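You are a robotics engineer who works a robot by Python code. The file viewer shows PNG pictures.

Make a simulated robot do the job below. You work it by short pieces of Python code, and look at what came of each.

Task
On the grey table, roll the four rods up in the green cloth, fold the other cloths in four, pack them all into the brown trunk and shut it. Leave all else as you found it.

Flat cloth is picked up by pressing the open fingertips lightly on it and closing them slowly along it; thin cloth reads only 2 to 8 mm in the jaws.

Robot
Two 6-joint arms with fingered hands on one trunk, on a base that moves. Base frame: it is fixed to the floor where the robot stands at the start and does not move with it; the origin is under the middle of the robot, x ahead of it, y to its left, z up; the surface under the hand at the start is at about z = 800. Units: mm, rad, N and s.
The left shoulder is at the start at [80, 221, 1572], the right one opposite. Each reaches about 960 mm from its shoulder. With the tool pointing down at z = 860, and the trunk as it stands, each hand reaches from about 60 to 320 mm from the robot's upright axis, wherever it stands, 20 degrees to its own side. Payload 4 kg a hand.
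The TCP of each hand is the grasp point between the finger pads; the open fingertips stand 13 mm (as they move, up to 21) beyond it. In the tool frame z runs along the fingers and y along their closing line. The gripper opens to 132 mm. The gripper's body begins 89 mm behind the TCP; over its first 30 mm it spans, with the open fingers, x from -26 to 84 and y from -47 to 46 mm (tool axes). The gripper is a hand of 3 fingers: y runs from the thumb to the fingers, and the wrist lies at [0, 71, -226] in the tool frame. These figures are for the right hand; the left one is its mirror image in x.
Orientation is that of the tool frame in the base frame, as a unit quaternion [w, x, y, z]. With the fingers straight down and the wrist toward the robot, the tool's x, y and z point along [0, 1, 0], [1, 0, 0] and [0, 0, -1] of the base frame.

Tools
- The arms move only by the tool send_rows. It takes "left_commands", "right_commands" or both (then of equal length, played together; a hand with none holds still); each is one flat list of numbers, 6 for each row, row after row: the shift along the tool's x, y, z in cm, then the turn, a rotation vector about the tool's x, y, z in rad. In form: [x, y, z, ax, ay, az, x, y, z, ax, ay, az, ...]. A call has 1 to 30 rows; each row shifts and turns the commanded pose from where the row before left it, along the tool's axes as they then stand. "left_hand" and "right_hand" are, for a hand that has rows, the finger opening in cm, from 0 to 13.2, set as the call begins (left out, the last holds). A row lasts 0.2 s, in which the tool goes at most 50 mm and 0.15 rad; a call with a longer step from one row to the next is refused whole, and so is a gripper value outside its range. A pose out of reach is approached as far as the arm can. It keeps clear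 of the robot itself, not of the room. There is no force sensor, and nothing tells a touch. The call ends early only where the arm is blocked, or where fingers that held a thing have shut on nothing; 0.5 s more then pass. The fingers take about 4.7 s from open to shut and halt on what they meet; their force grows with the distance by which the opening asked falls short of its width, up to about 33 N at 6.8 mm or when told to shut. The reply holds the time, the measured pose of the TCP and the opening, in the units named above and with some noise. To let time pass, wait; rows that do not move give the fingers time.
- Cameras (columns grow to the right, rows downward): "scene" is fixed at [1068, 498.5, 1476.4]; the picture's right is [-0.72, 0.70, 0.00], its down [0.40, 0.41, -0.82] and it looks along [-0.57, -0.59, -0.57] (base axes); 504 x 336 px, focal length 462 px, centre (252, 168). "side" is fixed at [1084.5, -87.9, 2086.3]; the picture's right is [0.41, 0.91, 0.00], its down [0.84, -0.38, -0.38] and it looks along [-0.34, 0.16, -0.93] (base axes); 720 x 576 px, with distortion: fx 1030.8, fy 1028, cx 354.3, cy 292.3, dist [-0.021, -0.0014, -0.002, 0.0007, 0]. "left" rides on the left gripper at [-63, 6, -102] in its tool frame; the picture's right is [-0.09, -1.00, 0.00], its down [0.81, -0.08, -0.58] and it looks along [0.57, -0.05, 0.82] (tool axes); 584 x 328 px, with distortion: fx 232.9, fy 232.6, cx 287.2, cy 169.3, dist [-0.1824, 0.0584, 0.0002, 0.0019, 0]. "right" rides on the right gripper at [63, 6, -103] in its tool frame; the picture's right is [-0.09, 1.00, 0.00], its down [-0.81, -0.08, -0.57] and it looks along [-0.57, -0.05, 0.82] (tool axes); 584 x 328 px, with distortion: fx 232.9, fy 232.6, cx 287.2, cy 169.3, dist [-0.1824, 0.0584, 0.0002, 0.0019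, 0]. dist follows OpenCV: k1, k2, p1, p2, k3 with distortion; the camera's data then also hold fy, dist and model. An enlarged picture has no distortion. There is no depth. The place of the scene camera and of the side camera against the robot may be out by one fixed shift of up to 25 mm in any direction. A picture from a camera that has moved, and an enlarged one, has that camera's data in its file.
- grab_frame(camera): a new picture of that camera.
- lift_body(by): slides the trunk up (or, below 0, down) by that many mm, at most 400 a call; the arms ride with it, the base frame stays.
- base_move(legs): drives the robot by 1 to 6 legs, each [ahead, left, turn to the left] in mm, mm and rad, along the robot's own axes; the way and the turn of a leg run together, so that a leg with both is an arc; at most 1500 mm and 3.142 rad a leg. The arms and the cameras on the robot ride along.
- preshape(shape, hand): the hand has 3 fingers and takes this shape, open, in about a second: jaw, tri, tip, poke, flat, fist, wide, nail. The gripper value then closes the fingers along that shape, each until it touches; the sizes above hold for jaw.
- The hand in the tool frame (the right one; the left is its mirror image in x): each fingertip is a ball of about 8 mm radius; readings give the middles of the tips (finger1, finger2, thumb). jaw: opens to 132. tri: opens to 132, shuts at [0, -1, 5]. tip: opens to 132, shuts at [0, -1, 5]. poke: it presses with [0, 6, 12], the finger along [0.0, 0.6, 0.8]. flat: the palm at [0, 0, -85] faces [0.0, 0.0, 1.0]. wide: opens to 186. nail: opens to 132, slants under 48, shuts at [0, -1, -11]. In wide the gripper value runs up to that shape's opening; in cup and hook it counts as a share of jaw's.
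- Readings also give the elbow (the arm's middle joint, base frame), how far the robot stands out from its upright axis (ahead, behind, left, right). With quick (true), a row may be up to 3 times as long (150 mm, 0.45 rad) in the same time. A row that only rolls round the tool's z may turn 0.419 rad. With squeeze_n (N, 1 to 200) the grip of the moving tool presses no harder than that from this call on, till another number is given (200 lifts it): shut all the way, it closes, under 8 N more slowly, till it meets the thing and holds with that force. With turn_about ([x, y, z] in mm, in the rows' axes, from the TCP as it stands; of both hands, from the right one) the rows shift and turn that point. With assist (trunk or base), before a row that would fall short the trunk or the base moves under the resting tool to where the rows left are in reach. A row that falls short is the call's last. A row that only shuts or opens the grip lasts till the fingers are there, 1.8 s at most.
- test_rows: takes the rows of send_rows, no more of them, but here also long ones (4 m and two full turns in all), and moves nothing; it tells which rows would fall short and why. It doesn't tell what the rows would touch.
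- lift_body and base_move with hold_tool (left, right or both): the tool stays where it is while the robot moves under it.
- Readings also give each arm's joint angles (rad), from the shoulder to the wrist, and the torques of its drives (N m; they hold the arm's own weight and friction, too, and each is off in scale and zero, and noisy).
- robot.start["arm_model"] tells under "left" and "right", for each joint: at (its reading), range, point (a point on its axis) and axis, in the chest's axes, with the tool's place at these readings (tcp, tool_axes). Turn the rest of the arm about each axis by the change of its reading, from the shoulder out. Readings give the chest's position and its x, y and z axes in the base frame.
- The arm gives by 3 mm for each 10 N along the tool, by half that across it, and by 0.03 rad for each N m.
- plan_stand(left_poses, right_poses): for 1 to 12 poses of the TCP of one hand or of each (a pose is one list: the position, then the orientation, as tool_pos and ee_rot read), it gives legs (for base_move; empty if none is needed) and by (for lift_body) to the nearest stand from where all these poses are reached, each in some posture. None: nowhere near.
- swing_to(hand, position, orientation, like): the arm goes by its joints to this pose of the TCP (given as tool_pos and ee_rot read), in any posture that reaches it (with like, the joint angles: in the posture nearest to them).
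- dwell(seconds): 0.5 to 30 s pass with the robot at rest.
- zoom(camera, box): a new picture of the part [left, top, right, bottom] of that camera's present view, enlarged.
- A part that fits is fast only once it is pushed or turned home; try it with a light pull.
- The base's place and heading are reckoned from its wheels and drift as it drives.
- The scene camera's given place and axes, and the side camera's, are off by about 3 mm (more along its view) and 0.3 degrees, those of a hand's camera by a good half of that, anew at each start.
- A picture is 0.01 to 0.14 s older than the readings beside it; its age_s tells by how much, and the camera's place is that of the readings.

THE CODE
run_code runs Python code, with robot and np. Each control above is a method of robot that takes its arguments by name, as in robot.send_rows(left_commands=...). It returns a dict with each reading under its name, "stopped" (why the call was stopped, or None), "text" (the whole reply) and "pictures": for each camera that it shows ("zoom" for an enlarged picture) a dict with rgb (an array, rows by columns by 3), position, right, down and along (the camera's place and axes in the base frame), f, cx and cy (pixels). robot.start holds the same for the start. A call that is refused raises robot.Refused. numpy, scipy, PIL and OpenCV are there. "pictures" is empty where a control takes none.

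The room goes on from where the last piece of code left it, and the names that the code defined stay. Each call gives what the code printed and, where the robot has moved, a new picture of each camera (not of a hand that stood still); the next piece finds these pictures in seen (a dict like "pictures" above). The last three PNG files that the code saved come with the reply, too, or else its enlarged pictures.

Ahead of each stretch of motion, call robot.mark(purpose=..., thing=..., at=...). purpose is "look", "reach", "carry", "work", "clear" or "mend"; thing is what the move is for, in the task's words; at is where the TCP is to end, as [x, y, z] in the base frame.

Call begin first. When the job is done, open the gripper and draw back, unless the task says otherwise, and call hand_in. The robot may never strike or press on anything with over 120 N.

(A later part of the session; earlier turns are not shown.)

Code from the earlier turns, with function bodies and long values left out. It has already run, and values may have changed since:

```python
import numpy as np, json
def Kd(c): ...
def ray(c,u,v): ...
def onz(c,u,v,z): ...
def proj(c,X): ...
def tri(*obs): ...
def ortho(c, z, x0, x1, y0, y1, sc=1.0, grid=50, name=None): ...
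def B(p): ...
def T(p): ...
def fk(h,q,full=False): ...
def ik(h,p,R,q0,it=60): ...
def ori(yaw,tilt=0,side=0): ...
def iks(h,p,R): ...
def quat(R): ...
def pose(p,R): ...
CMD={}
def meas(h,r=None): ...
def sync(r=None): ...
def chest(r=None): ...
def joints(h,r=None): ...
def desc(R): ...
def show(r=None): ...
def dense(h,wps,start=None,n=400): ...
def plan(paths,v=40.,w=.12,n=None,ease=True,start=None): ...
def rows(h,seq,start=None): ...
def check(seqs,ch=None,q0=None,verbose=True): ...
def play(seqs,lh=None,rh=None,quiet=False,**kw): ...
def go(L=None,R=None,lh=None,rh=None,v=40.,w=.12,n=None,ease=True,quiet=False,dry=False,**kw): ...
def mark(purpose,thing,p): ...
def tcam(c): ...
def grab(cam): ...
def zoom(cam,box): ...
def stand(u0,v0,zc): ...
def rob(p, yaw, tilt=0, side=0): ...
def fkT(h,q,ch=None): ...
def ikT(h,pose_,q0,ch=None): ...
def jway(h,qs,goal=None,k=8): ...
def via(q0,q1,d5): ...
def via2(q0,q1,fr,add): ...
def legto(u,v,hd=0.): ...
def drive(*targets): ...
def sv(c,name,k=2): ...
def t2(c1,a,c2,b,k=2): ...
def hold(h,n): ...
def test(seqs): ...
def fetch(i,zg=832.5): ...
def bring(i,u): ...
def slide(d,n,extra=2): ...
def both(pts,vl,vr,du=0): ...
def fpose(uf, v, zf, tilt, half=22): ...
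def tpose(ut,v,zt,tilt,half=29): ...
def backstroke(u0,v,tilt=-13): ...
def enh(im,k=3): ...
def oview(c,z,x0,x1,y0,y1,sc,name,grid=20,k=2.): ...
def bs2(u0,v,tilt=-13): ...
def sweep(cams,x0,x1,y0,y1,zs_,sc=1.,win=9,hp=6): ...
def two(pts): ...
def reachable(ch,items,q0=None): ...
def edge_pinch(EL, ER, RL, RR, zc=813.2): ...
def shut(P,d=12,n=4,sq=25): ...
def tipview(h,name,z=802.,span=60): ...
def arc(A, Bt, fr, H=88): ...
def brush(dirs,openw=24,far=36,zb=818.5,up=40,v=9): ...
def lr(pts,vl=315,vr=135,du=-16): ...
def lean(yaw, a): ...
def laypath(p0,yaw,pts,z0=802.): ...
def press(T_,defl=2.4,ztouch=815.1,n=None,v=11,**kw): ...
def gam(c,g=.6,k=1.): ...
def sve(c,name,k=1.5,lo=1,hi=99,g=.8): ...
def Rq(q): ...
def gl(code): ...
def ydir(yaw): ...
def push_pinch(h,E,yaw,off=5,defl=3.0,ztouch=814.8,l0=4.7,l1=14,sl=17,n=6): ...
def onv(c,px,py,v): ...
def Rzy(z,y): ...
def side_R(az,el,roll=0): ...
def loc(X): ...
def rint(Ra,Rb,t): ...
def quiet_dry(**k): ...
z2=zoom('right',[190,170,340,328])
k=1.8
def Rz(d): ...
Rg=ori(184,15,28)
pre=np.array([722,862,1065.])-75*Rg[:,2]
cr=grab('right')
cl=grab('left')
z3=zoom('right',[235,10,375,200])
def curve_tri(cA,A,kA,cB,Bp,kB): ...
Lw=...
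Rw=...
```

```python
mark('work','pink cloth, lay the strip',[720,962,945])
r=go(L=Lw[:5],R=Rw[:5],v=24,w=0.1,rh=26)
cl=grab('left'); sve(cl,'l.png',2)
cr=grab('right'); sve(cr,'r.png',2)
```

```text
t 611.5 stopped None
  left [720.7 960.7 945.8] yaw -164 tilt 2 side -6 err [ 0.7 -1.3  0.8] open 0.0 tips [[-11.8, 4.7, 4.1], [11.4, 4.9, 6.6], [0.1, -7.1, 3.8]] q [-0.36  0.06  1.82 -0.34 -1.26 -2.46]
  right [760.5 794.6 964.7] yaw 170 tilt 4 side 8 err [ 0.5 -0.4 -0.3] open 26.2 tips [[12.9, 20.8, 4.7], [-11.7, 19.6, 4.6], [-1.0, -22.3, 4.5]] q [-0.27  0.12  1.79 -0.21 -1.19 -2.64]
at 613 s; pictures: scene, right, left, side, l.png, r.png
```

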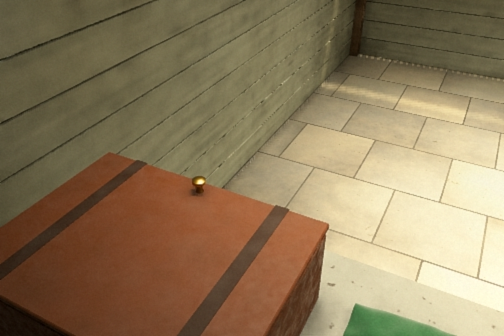

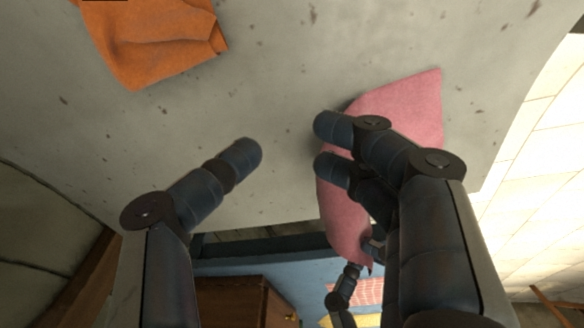

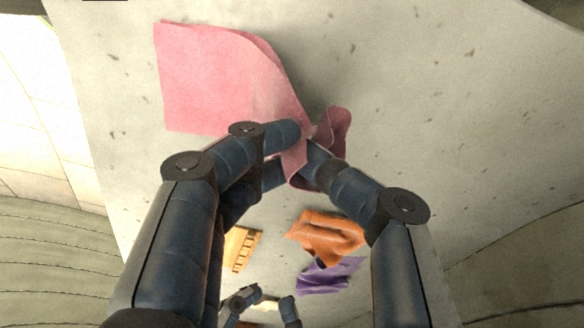

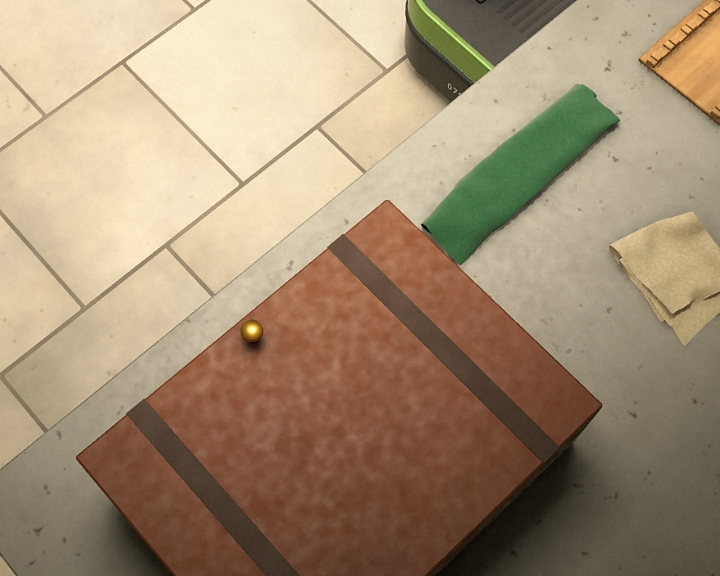

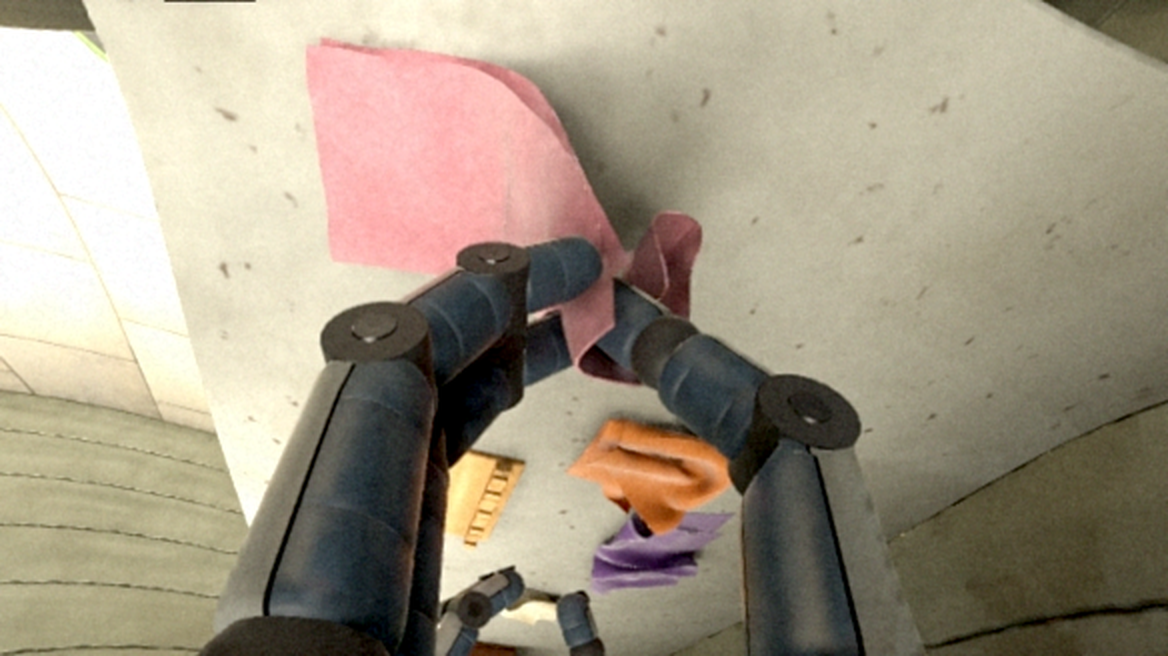

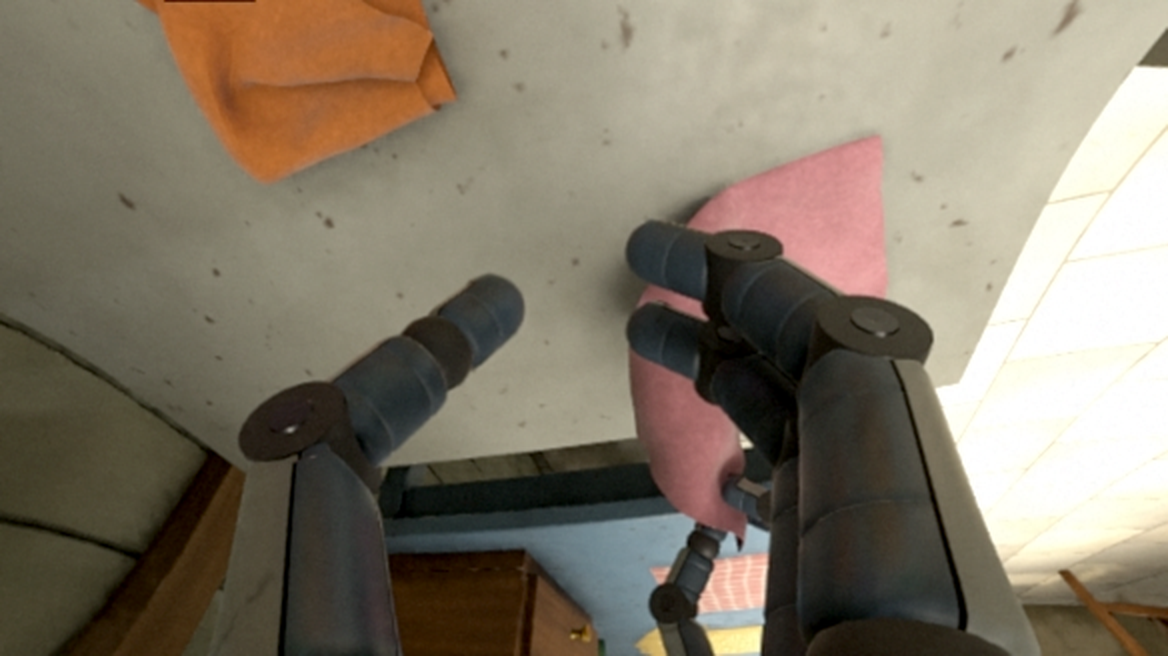

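```python
for yaw,t,s in ((170,35,0),(170,45,0),(165,45,10),(160,40,15),(170,40,20),(175,55,10)):
    R_=ori(yaw,t,s)
    print(yaw,t,s,quiet_dry(L=[([730,965,940],R_),([765,985,880],R_),([785,990,850],R_)],w=0.08))
print(tri((cl,690/2,215/2),(cr,640/2,350/2)))
for p in [(307,46),(322,40),(332,260),(430,273),(470,60)]: print(p,onz(cl,p[0]/2,p[1]/2,802).round(0))
for p in [(880,136),(735,183),(885,290)]: print(p,onz(cr,p[0]/2,p[1]/2,802).round(0))
```

```text
170 35 0 left 15 rows; ik err 0.0 margins [1.43 0.95 0.68 1.73 0.78 0.47] max dq 0.17 end [-0.3  -0.05  1.43 -1.13 -0.2  -2.07]
170 45 0 left 16 rows; ik err 0.0 margins [1.39 0.91 0.68 0.54 0.78 0.53] max dq 0.42 end [-0.32 -0.08  1.35 -2.32 -0.29 -0.9 ]
165 45 10 left 18 rows; ik err 0.0 margins [1.32 0.94 0.7  0.81 0.77 0.51] max dq 0.30 end [-0.39 -0.05  1.33 -2.05 -0.34 -1.37]
160 40 15 left 18 rows; ik err 0.0 margins [1.31 0.97 0.72 1.32 0.77 0.41] max dq 0.19 end [-0.41 -0.03  1.36 -1.54 -0.32 -1.99]
170 40 20 left 17 rows; ik err 0.0 margins [1.24 1.01 0.73 1.19 0.77 0.52] max dq 0.18 end [-0.48  0.01  1.29 -1.67 -0.53 -1.79]
175 55 10 left 18 rows; ik err 0.0 margins [1.27 0.93 0.7  0.48 0.78 0.54] max dq 0.24 end [-0.44 -0.03  1.17 -2.38 -0.67 -0.9 ]
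(array([770.9, 953.6, 830.6]), [12.3, 12.3])
(307, 46) [582. 962. 802.]
(322, 40) [589. 967. 802.]
(332, 260) [604. 840. 802.]
(430, 273) [666. 852. 802.]
(470, 60) [660. 979. 802.]
(880, 136) [599. 840. 802.]
(735, 183) [683. 853. 802.]
(885, 290) [578. 958. 802.]
at 613 s; pictures: none, as the robot has not moved
```

```python
R_=ori(166,40,8)
r=go(L=[([735,975,935],R_)],w=0.08)
cl=grab('left'); sve(cl,'l.png',2)
cr=grab('right'); sve(cr,'r.png',2)
```

```text
t 620.2 stopped None
  left [736.2 973.3 935.8] yaw 159 tilt 40 side 7 err [ 1.2 -1.7  0.8] open 0.0 tips [[-11.8, 4.7, 4.1], [11.4, 4.9, 6.6], [-0.7, -6.9, 2.3]] q [-0.48 -0.21  1.8  -1.06 -0.44 -2.33]
  right [760.3 794.8 964.7] yaw 170 tilt 4 side 8 err [ 0.3 -0.2 -0.3] open 26.2 tips [[12.9, 20.8, 4.7], [-11.7, 19.6, 4.6], [-1.0, -22.3, 4.5]] q [-0.27  0.13  1.79 -0.21 -1.19 -2.64]
at 622 s; pictures: scene, left, side, l.png, r.png
```

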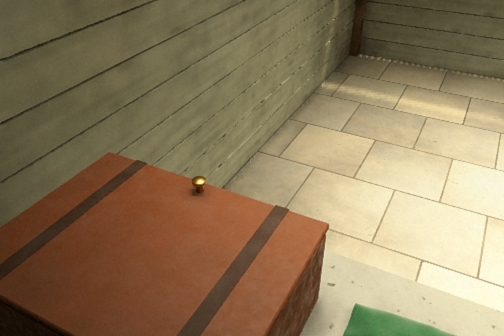

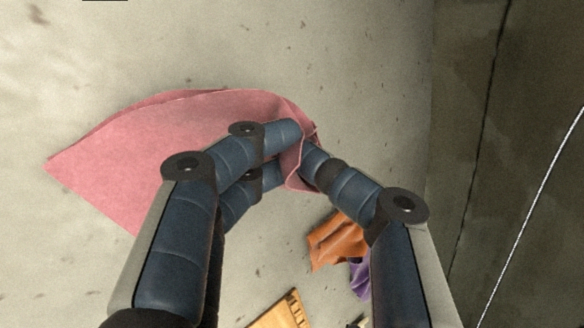

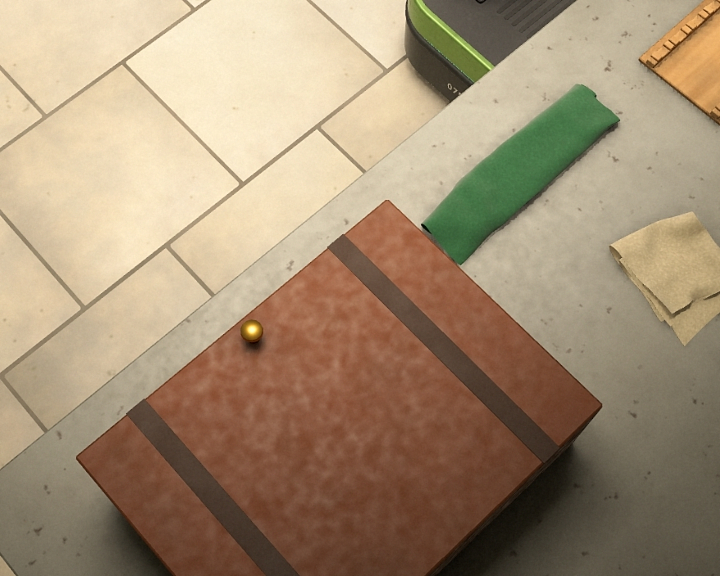

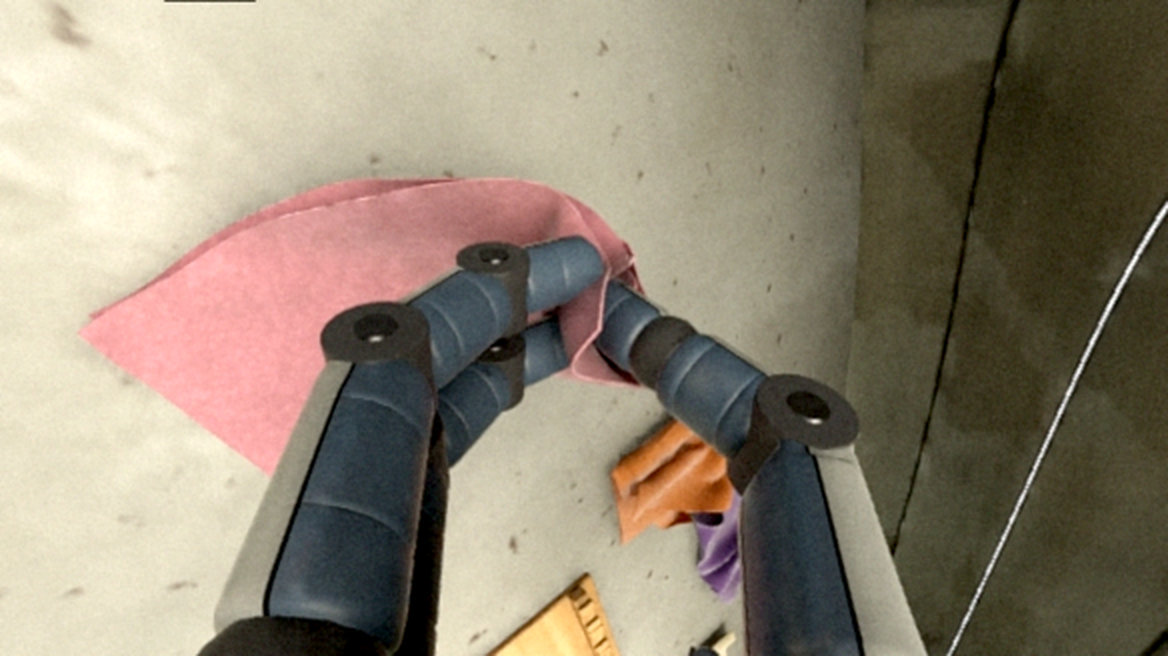

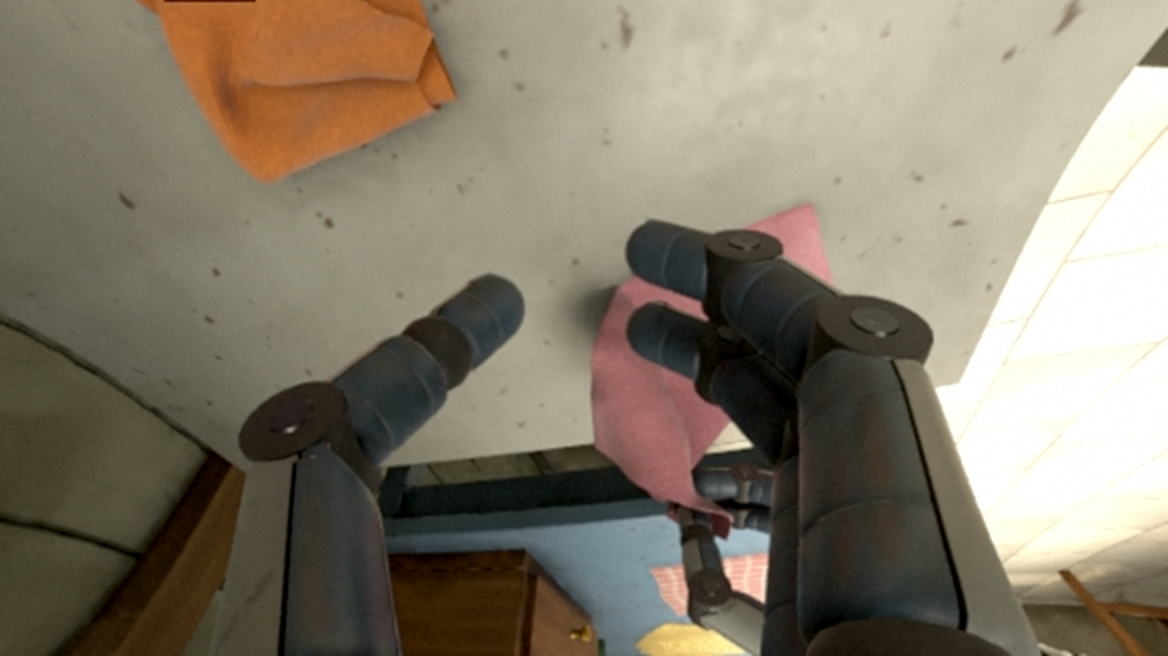

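```python
z1=zoom('left',[255,80,355,205]); sve(z1,'l.png',1.8)
z2=zoom('right',[270,120,400,290]); sve(z2,'r.png',1.8)
for p in [(81,331),(272,472),(345,183)]: print(p,onz(cl,p[0]/2,p[1]/2,802).round(0))
for p in [(812,205),(620,285)]: print(p,onz(cr,p[0]/2,p[1]/2,802).round(0))
```

```text
(81, 331) [607. 994. 802.]
(272, 472) [635. 903. 802.]
(345, 183) [ 720. 1014.  802.]
(812, 205) [637. 878. 802.]
(620, 285) [764. 911. 802.]
at 622 s; pictures: l.png, r.png
```

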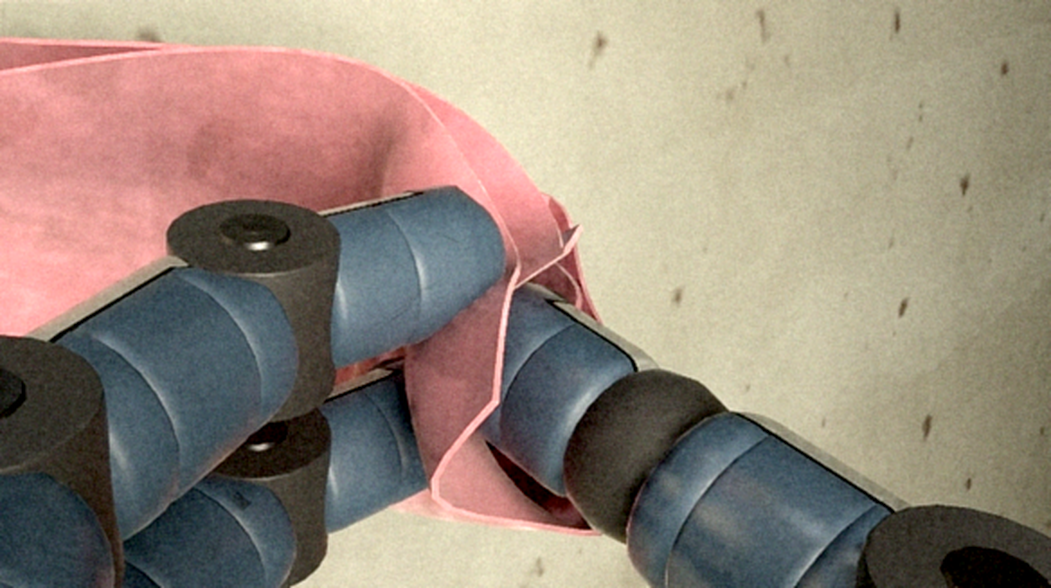

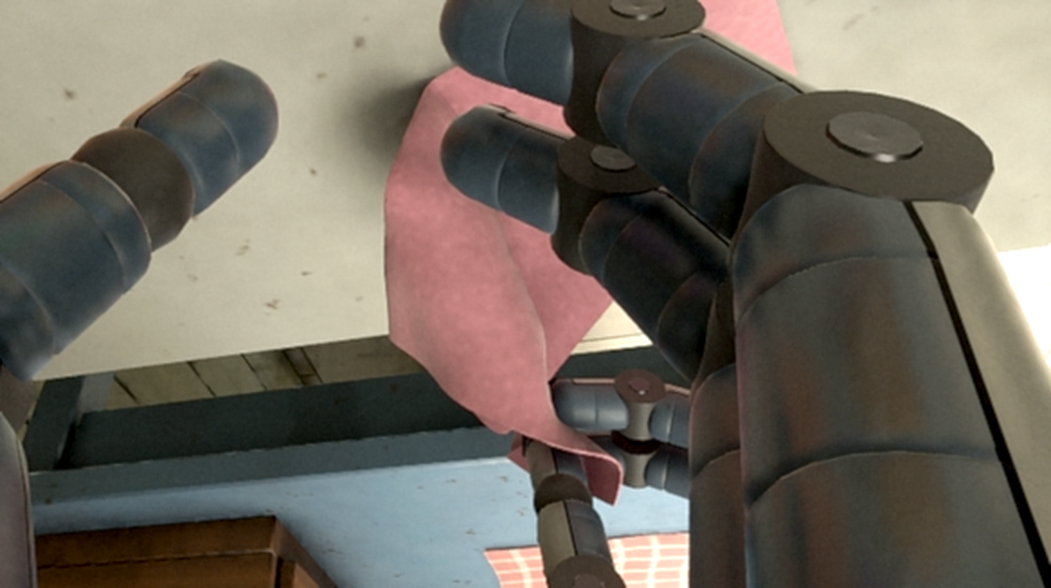

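```python
Lw=[([762,995,900],ori(168,36,8)),([790,1022,868],ori(172,28,6)),([815,1050,848],ori(180,18,2))]
go(L=Lw,v=15,w=0.08,dry=True)
print(chest())
```

```text
left 12 rows; ik err 0.0 margins [1.4  0.96 0.79 1.82 1.5  0.19] max dq 0.10 end [-0.15  0.11  1.39 -0.31 -0.51 -2.81]
(array([ 192.13738531,  884.20221961, 1472.2       ]), array([[ 9.99993199e-01, -1.45638781e-03,  1.70710062e-03],
       [ 1.45638781e-03,  9.99993199e-01,  7.62067188e-05],
       [-1.80000000e-03, -1.00000000e-04,  1.00000000e+00]]))
at 622 s; pictures: none, as the robot has not moved
```

```python
Rw=[([785,815,950],ori(170,4,8)),([810,840,935],ori(170,3,8)),([835,860,920],ori(170,2,8))]
go(L=Lw,R=Rw,v=15,w=0.08,dry=True)
mark('work','pink cloth, lay the strip',[815,1050,848])
r=go(L=Lw,R=Rw,v=15,w=0.08)
cl=grab('left'); sve(cl,'l.png',2)
cr=grab('right'); sve(cr,'r.png',2)
```

```text
left 12 rows; ik err 0.0 margins [1.4  0.96 0.79 1.82 1.5  0.19] max dq 0.10 end [-0.15  0.11  1.39 -0.31 -0.51 -2.81]
right 12 rows; ik err 0.0 margins [1.52 1.29 0.8  2.59 0.83 0.37] max dq 0.06 end [-0.35  0.39  1.3  -0.27 -1.02 -2.5 ]
t 624.5 stopped None
  left [ 816.4 1048.5  848.7] yaw 179 tilt 18 side 2 err [ 1.4 -1.5  0.7] open 0.0 tips [[-11.8, 3.6, 4.7], [11.4, 4.9, 6.6], [-0.7, -6.9, 2.3]] q [-0.16  0.09  1.41 -0.3  -0.51 -2.82]
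  right [835.8 860.4 919.7] yaw 170 tilt 2 side 8 err [ 0.8  0.4 -0.3] open 26.2 tips [[12.9, 20.8, 4.7], [-11.7, 19.6, 4.6], [-1.0, -22.3, 4.5]] q [-0.35  0.37  1.33 -0.28 -1.02 -2.5 ]
at 626 s; pictures: scene, right, left, side, l.png, r.png
```

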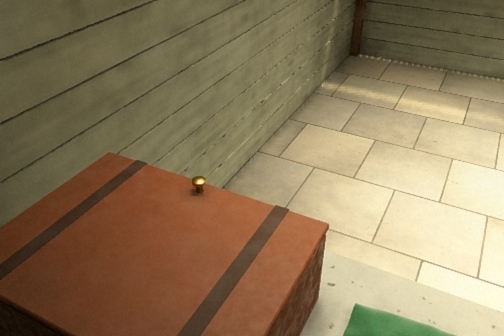

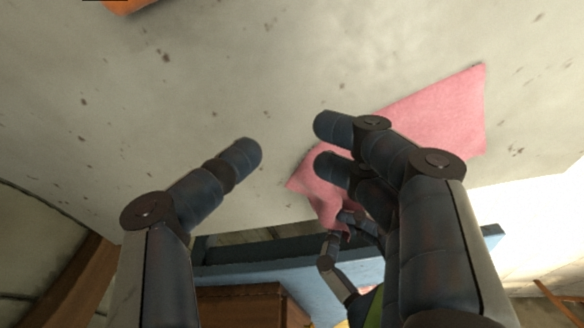

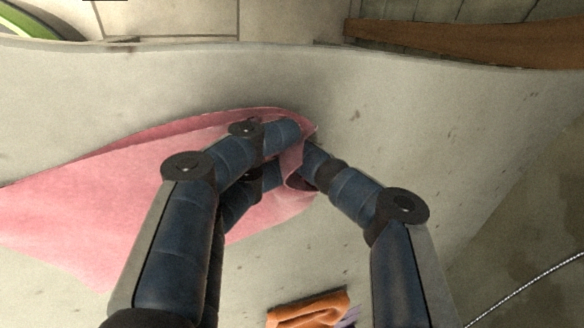

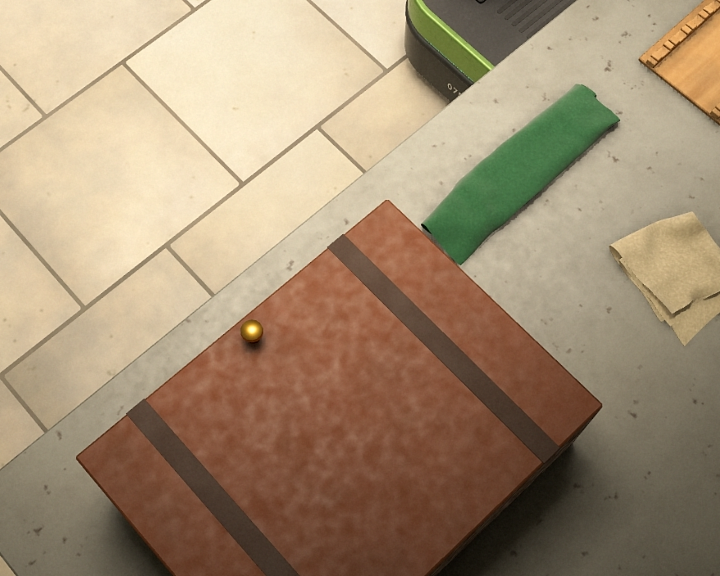

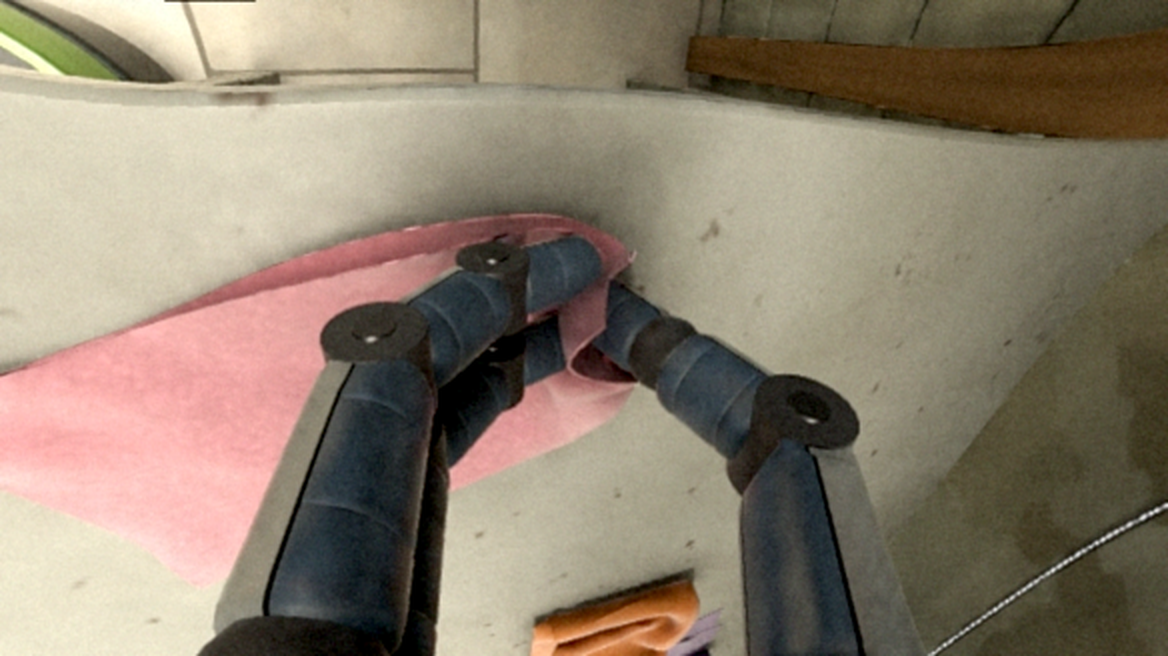

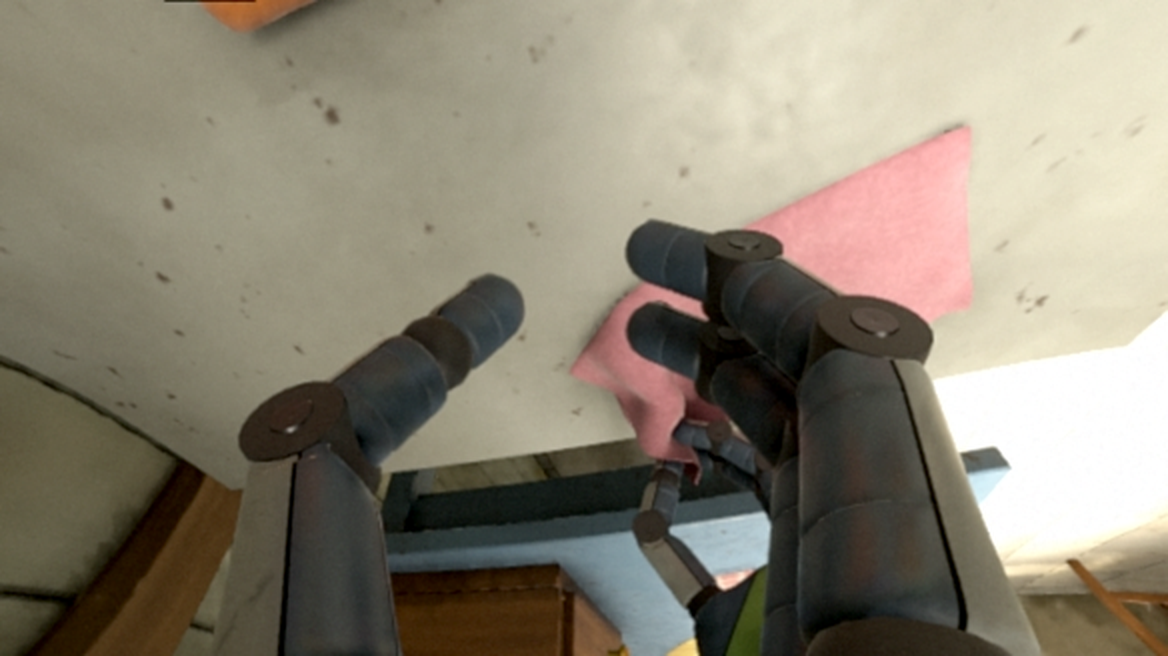

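```python
for n_,p in [('E',(572,372)),('F',(969,126)),('A',(971,305)),('tube',(750,226)),('tube',(640,283)),('tube',(610,315)),('hem',(612,392))]: print(n_,onz(cr,p[0]/2,p[1]/2,803).round(0),onz(cr,p[0]/2,p[1]/2,810).round(0))
for n_,p in [('tube',(450,490)),('tube',(570,443)),('tube',(620,412)),('F',(200,590))]: print(n_,onz(cl,p[0]/2,p[1]/2,803).round(0))
z2=zoom('right',[270,125,380,250]); sve(z2,'r.png',1.8)
oview(cr,804,600,920,850,1100,3,'or.png')
```

```text
E [ 876. 1004.  803.] [874. 997. 810.]
F [650. 891. 803.] [655. 887. 810.]
A [ 612. 1014.  803.] [ 619. 1007.  810.]
tube [758. 922. 803.] [760. 917. 810.]
tube [820. 944. 803.] [820. 939. 810.]
tube [841. 962. 803.] [841. 957. 810.]
hem [ 855. 1032.  803.] [ 854. 1023.  810.]
tube [780. 930. 803.]
tube [838. 949. 803.]
tube [861. 964. 803.]
F [652. 884. 803.]
at 626 s; pictures: r.png, or.png
```

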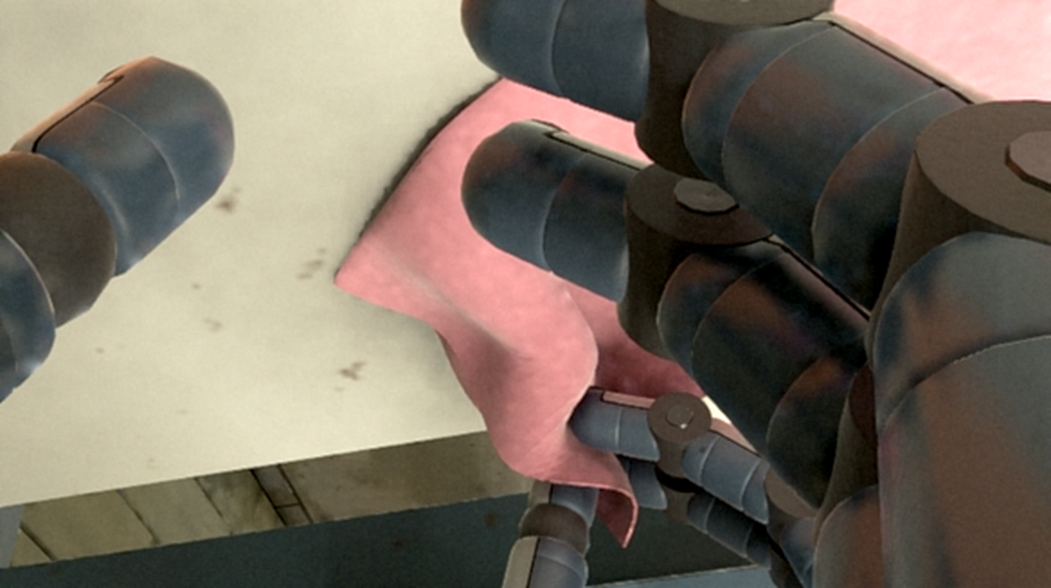

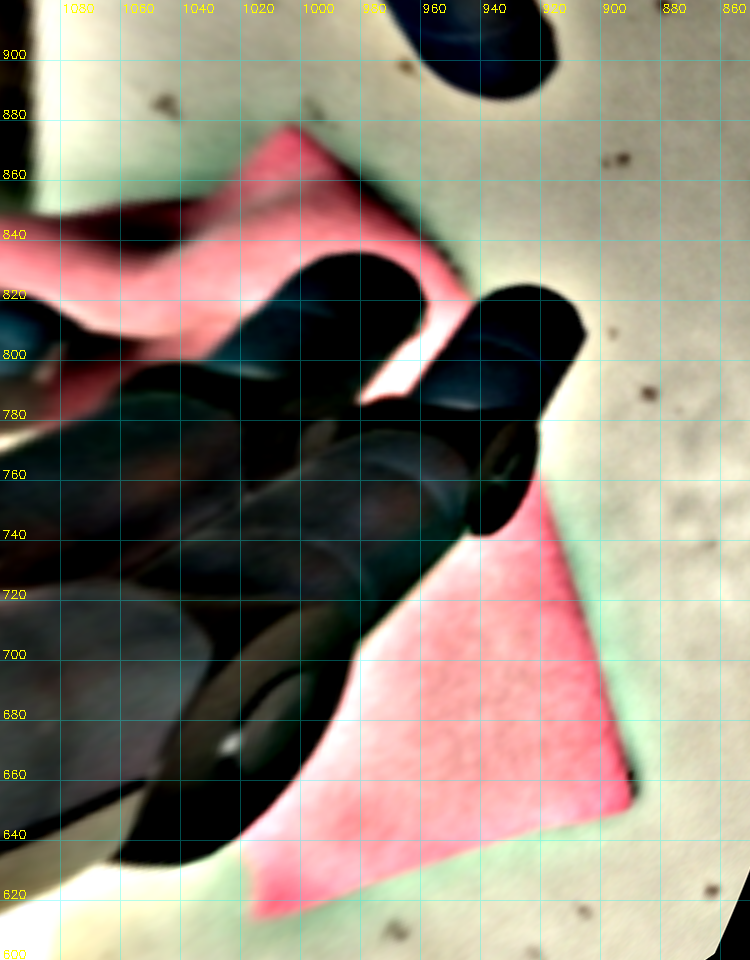

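```python
Lw=[([842,1068,838],ori(200,4,-16))]
Rw=[([866,945,870],lean(190,-1))]
go(L=Lw,R=Rw,v=15,w=0.08,dry=True)
go(R=Rw+[([868,975,813],lean(192,-1.5))],v=15,dry=True)
seqs=plan({'left':Lw,'right':Rw},v=15,w=0.08)
print(test(seqs))
```

```text
left 9 rows; ik err 0.0 margins [1.72 1.27 1.1  2.57 1.26 0.19] max dq 0.05 end [ 0.    0.33  1.14 -0.01 -0.75 -2.69]
right 9 rows; ik err 0.0 margins [1.4  1.46 0.6  2.58 1.   0.31] max dq 0.11 end [-0.47  0.71  0.63 -0.29 -0.7  -2.69]
right 14 rows; ik err 42.9 margins [1.36 1.33 0.31 2.5  1.   0.26] max dq 0.24 end [-0.51  0.68  0.58 -0.22 -0.6  -2.74]
every row is in reach
True
at 626 s; pictures: scene, side
```

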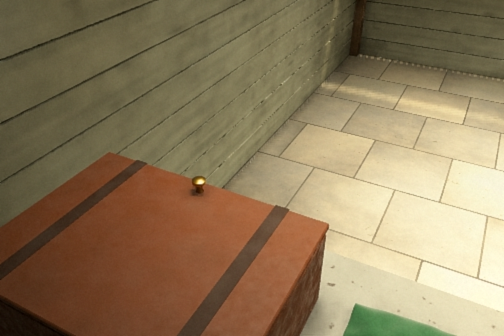

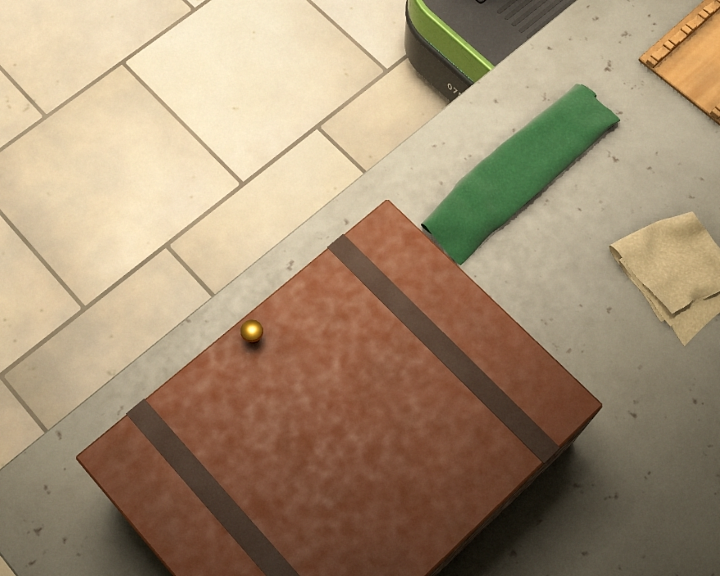

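```python
mark('reach','pink cloth, folded corner',[868,975,815])
r=robot.lift_body(by=-120,hold_tool='both'); sync(r); show()
go(L=Lw,R=Rw,v=15,w=0.08,dry=True)
go(R=Rw+[([868,975,813],lean(192,-1.5))],v=15,dry=True)
r=go(L=Lw,R=Rw,v=15,w=0.08)
cl=grab('left'); sve(cl,'l.png',2)
cr=grab('right'); sve(cr,'r.png',2)
```

```text
t 628.8 stopped None
  left [ 816.4 1048.2  849.2] yaw 179 tilt 18 side 2 err [0. 0. 0.] open 0.0 tips [[-11.8, 3.6, 4.7], [11.4, 4.9, 6.6], [-0.7, -6.9, 2.3]] q [-0.16  0.09  1.76 -0.2  -0.85 -2.96]
  right [836.  860.  920.6] yaw 170 tilt 2 side 8 err [0. 0. 0.] open 26.2 tips [[12.9, 20.8, 4.7], [-11.7, 19.6, 4.6], [-1.0, -22.3, 4.5]] q [-0.35  0.43  1.59 -0.24 -1.34 -2.59]
left 9 rows; ik err 0.0 margins [1.72 1.27 0.83 2.67 0.9  0.06] max dq 0.04 end [ 0.    0.31  1.51 -0.01 -1.1  -2.69]
right 9 rows; ik err 0.0 margins [1.4  1.53 1.02 2.63 0.69 0.19] max dq 0.07 end [-0.47  0.64  1.11 -0.21 -1.1  -2.81]
right 14 rows; ik err 0.0 margins [1.36 1.45 0.77 2.63 0.69 0.19] max dq 0.07 end [-0.5   0.71  0.81 -0.24 -0.89 -2.75]
t 631.6 stopped None
  left [ 841.3 1068.5  837.4] yaw -160 tilt 4 side -16 err [-0.7  0.5 -0.6] open 0.0 tips [[-11.8, 3.6, 4.7], [11.4, 4.9, 6.6], [-0.7, -6.9, 2.3]] q [-0.    0.3   1.53 -0.01 -1.11 -2.68]
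  right [865.3 945.4 868.3] yaw -170 tilt -1 side -0 err [-0.7  0.4 -1.7] open 26.2 tips [[12.9, 20.8, 4.7], [-11.7, 19.6, 4.6], [-1.0, -22.3, 4.5]] q [-0.47  0.62  1.14 -0.21 -1.11 -2.82]
at 632 s; pictures: scene, right, left, side, l.png, r.png
```

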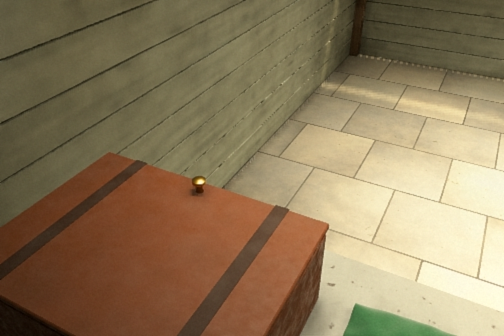

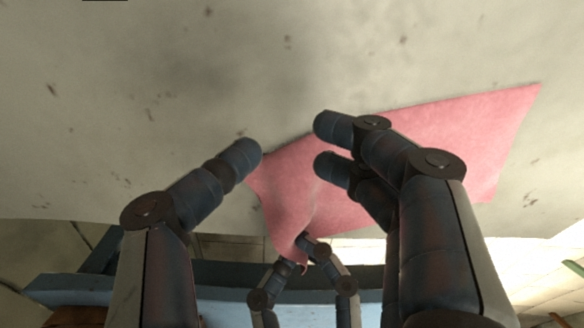

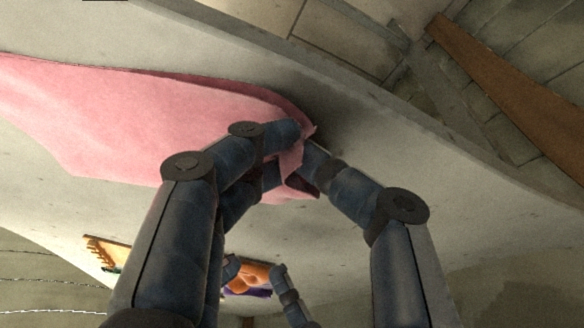

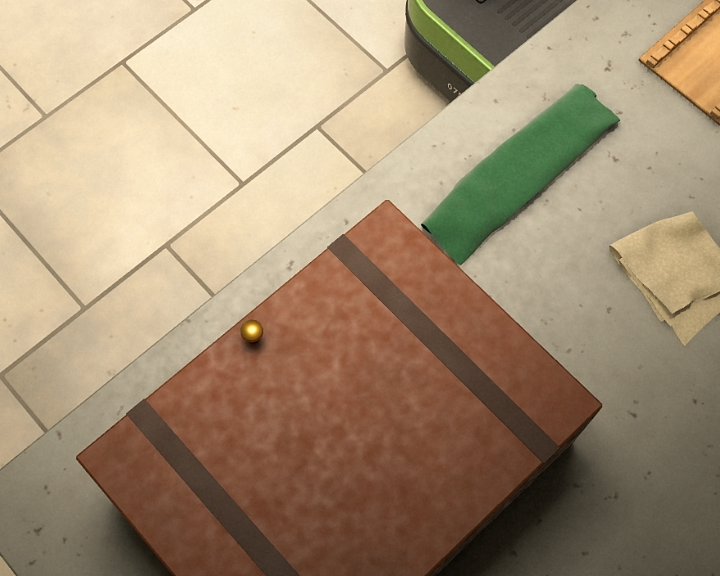

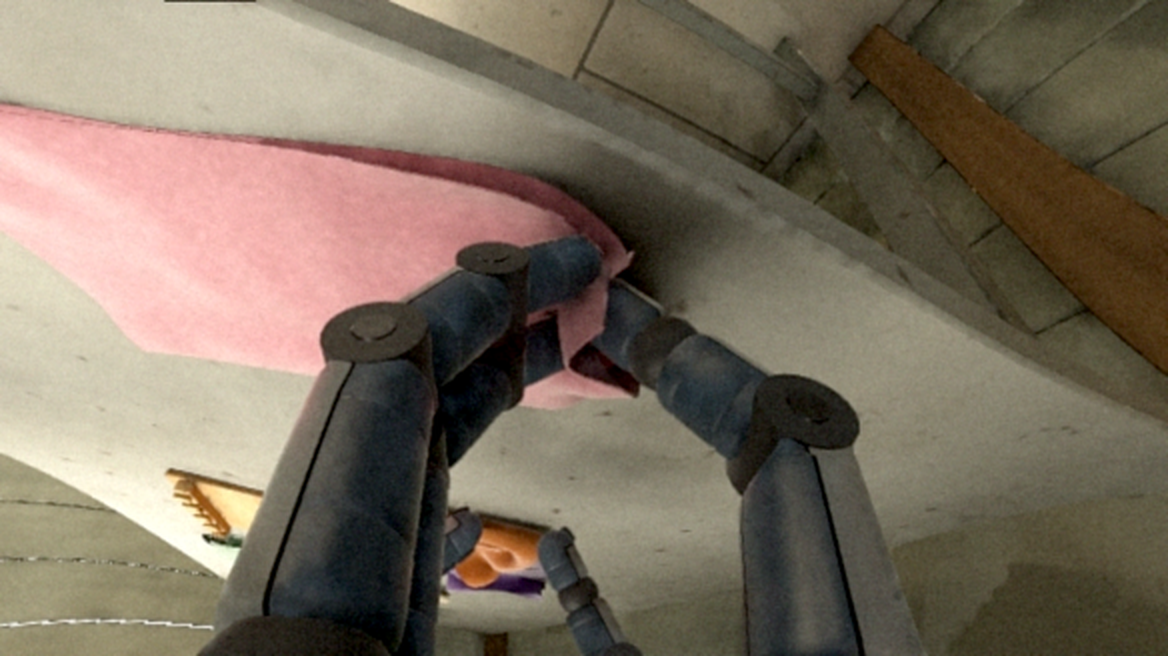

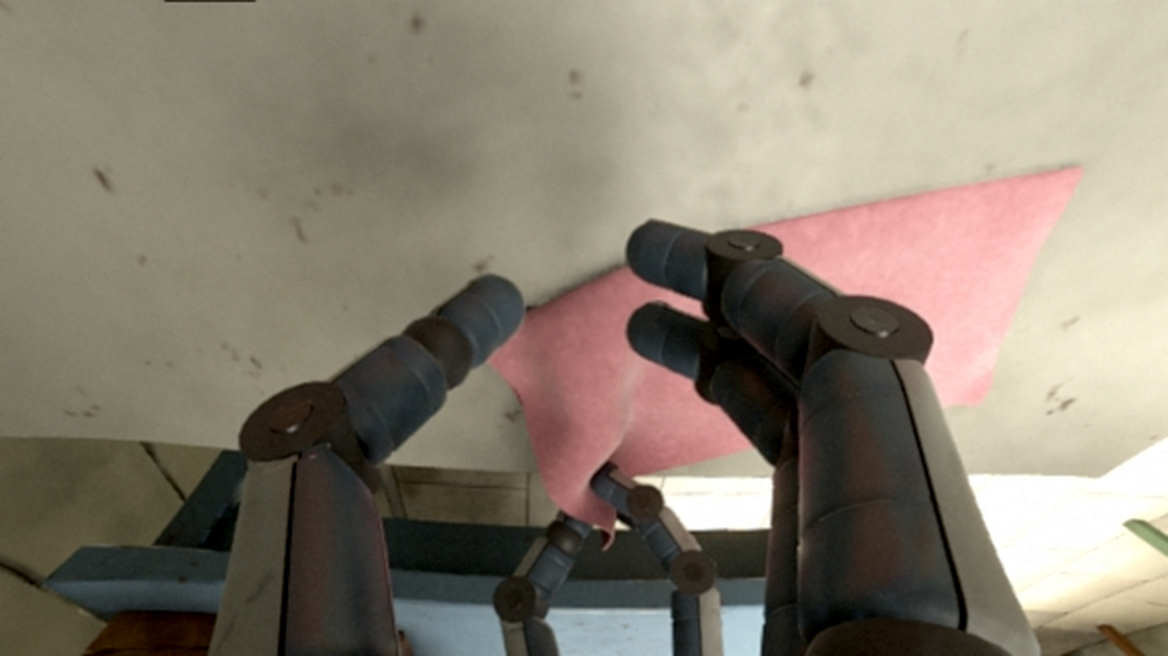

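```python
for n_,p in [('F',(1081,167)),('A',(985,404)),('tube',(760,223)),('tube',(626,266)),('tube',(527,310)),('hem',(488,361)),('hem',(520,398))]: print(n_,onz(cr,p[0]/2,p[1]/2,803).round(0),onz(cr,p[0]/2,p[1]/2,810).round(0))
z2=zoom('right',[225,120,335,250]); sve(z2,'r.png',1.8)
z1=zoom('left',[250,160,340,215]); sve(z1,'l.png',1.6)
oview(cr,804,800,940,920,1080,6,'or.png',grid=10)
```

```text
F [664. 900. 803.] [673. 899. 810.]
A [ 619. 1027.  803.] [ 629. 1021.  810.]
tube [791. 938. 803.] [794. 936. 810.]
tube [841. 962. 803.] [842. 958. 810.]
tube [880. 985. 803.] [879. 981. 810.]
hem [ 897. 1014.  803.] [ 896. 1008.  810.]
hem [ 882. 1035.  803.] [ 882. 1029.  810.]
at 632 s; pictures: r.png, l.png, or.png
```

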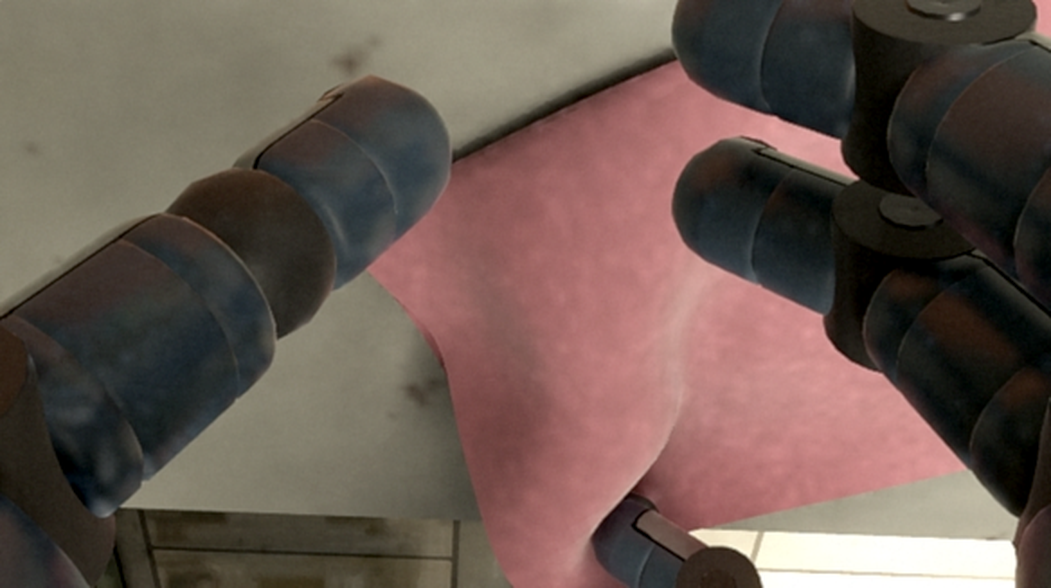

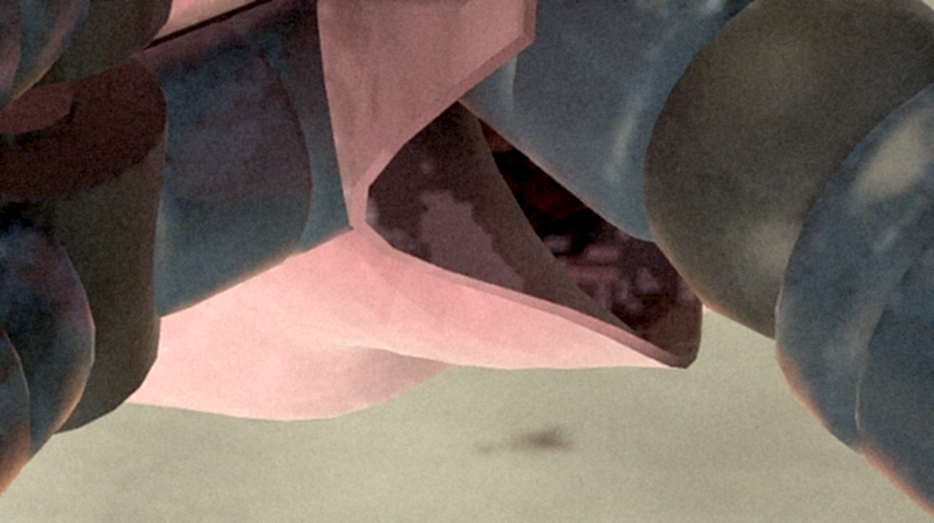

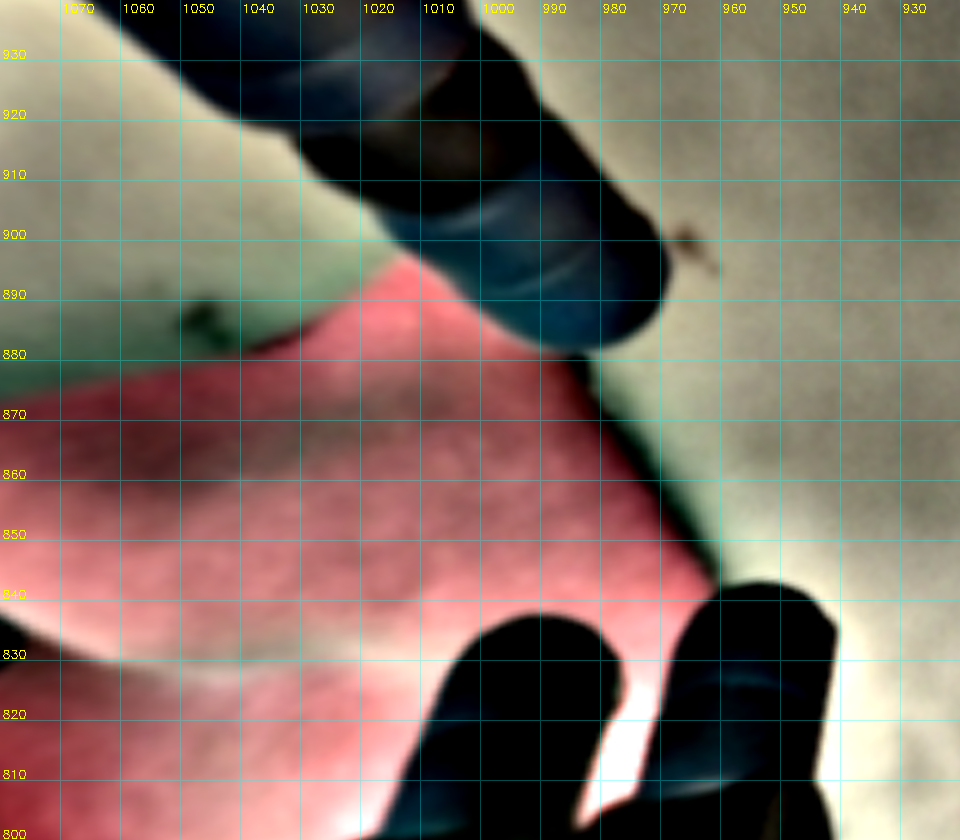

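```python
Rk=lean(195,-1.5)
Rw=[([874,1000,838],Rk)]
seqs=plan({'right':Rw+[([874,1001,814],Rk)]},v=15,w=0.08); check(seqs); ok=test(seqs)
if ok:
    r=go(R=Rw,v=15,w=0.08)
    cr=grab('right'); z2=zoom('right',[215,90,375,230]); sve(z2,'r.png',1.8)
    z1=zoom('left',[250,150,370,260]); sve(z1,'l.png',1.6)
```

```text
right 8 rows; ik err 0.0 margins [1.34 1.36 0.62 2.63 0.92 0.19] max dq 0.08 end [-0.53  0.8   0.65 -0.23 -0.81 -2.77]
every row is in reach
t 634.2 stopped None
  left [ 841.4 1068.7  837.3] yaw -160 tilt 4 side -16 err [-0.6  0.7 -0.7] open 0.0 tips [[-11.8, 3.6, 4.7], [11.4, 4.9, 6.6], [-0.7, -6.9, 2.3]] q [-0.    0.3   1.53 -0.01 -1.11 -2.69]
  right [872.3 999.8 836.3] yaw -165 tilt -2 side -1 err [-1.7 -0.2 -1.7] open 26.2 tips [[12.9, 20.8, 4.7], [-11.7, 19.6, 4.6], [-1.0, -22.3, 4.5]] q [-0.53  0.75  0.82 -0.21 -0.93 -2.8 ]
at 634 s; pictures: scene, right, side, r.png, l.png
```

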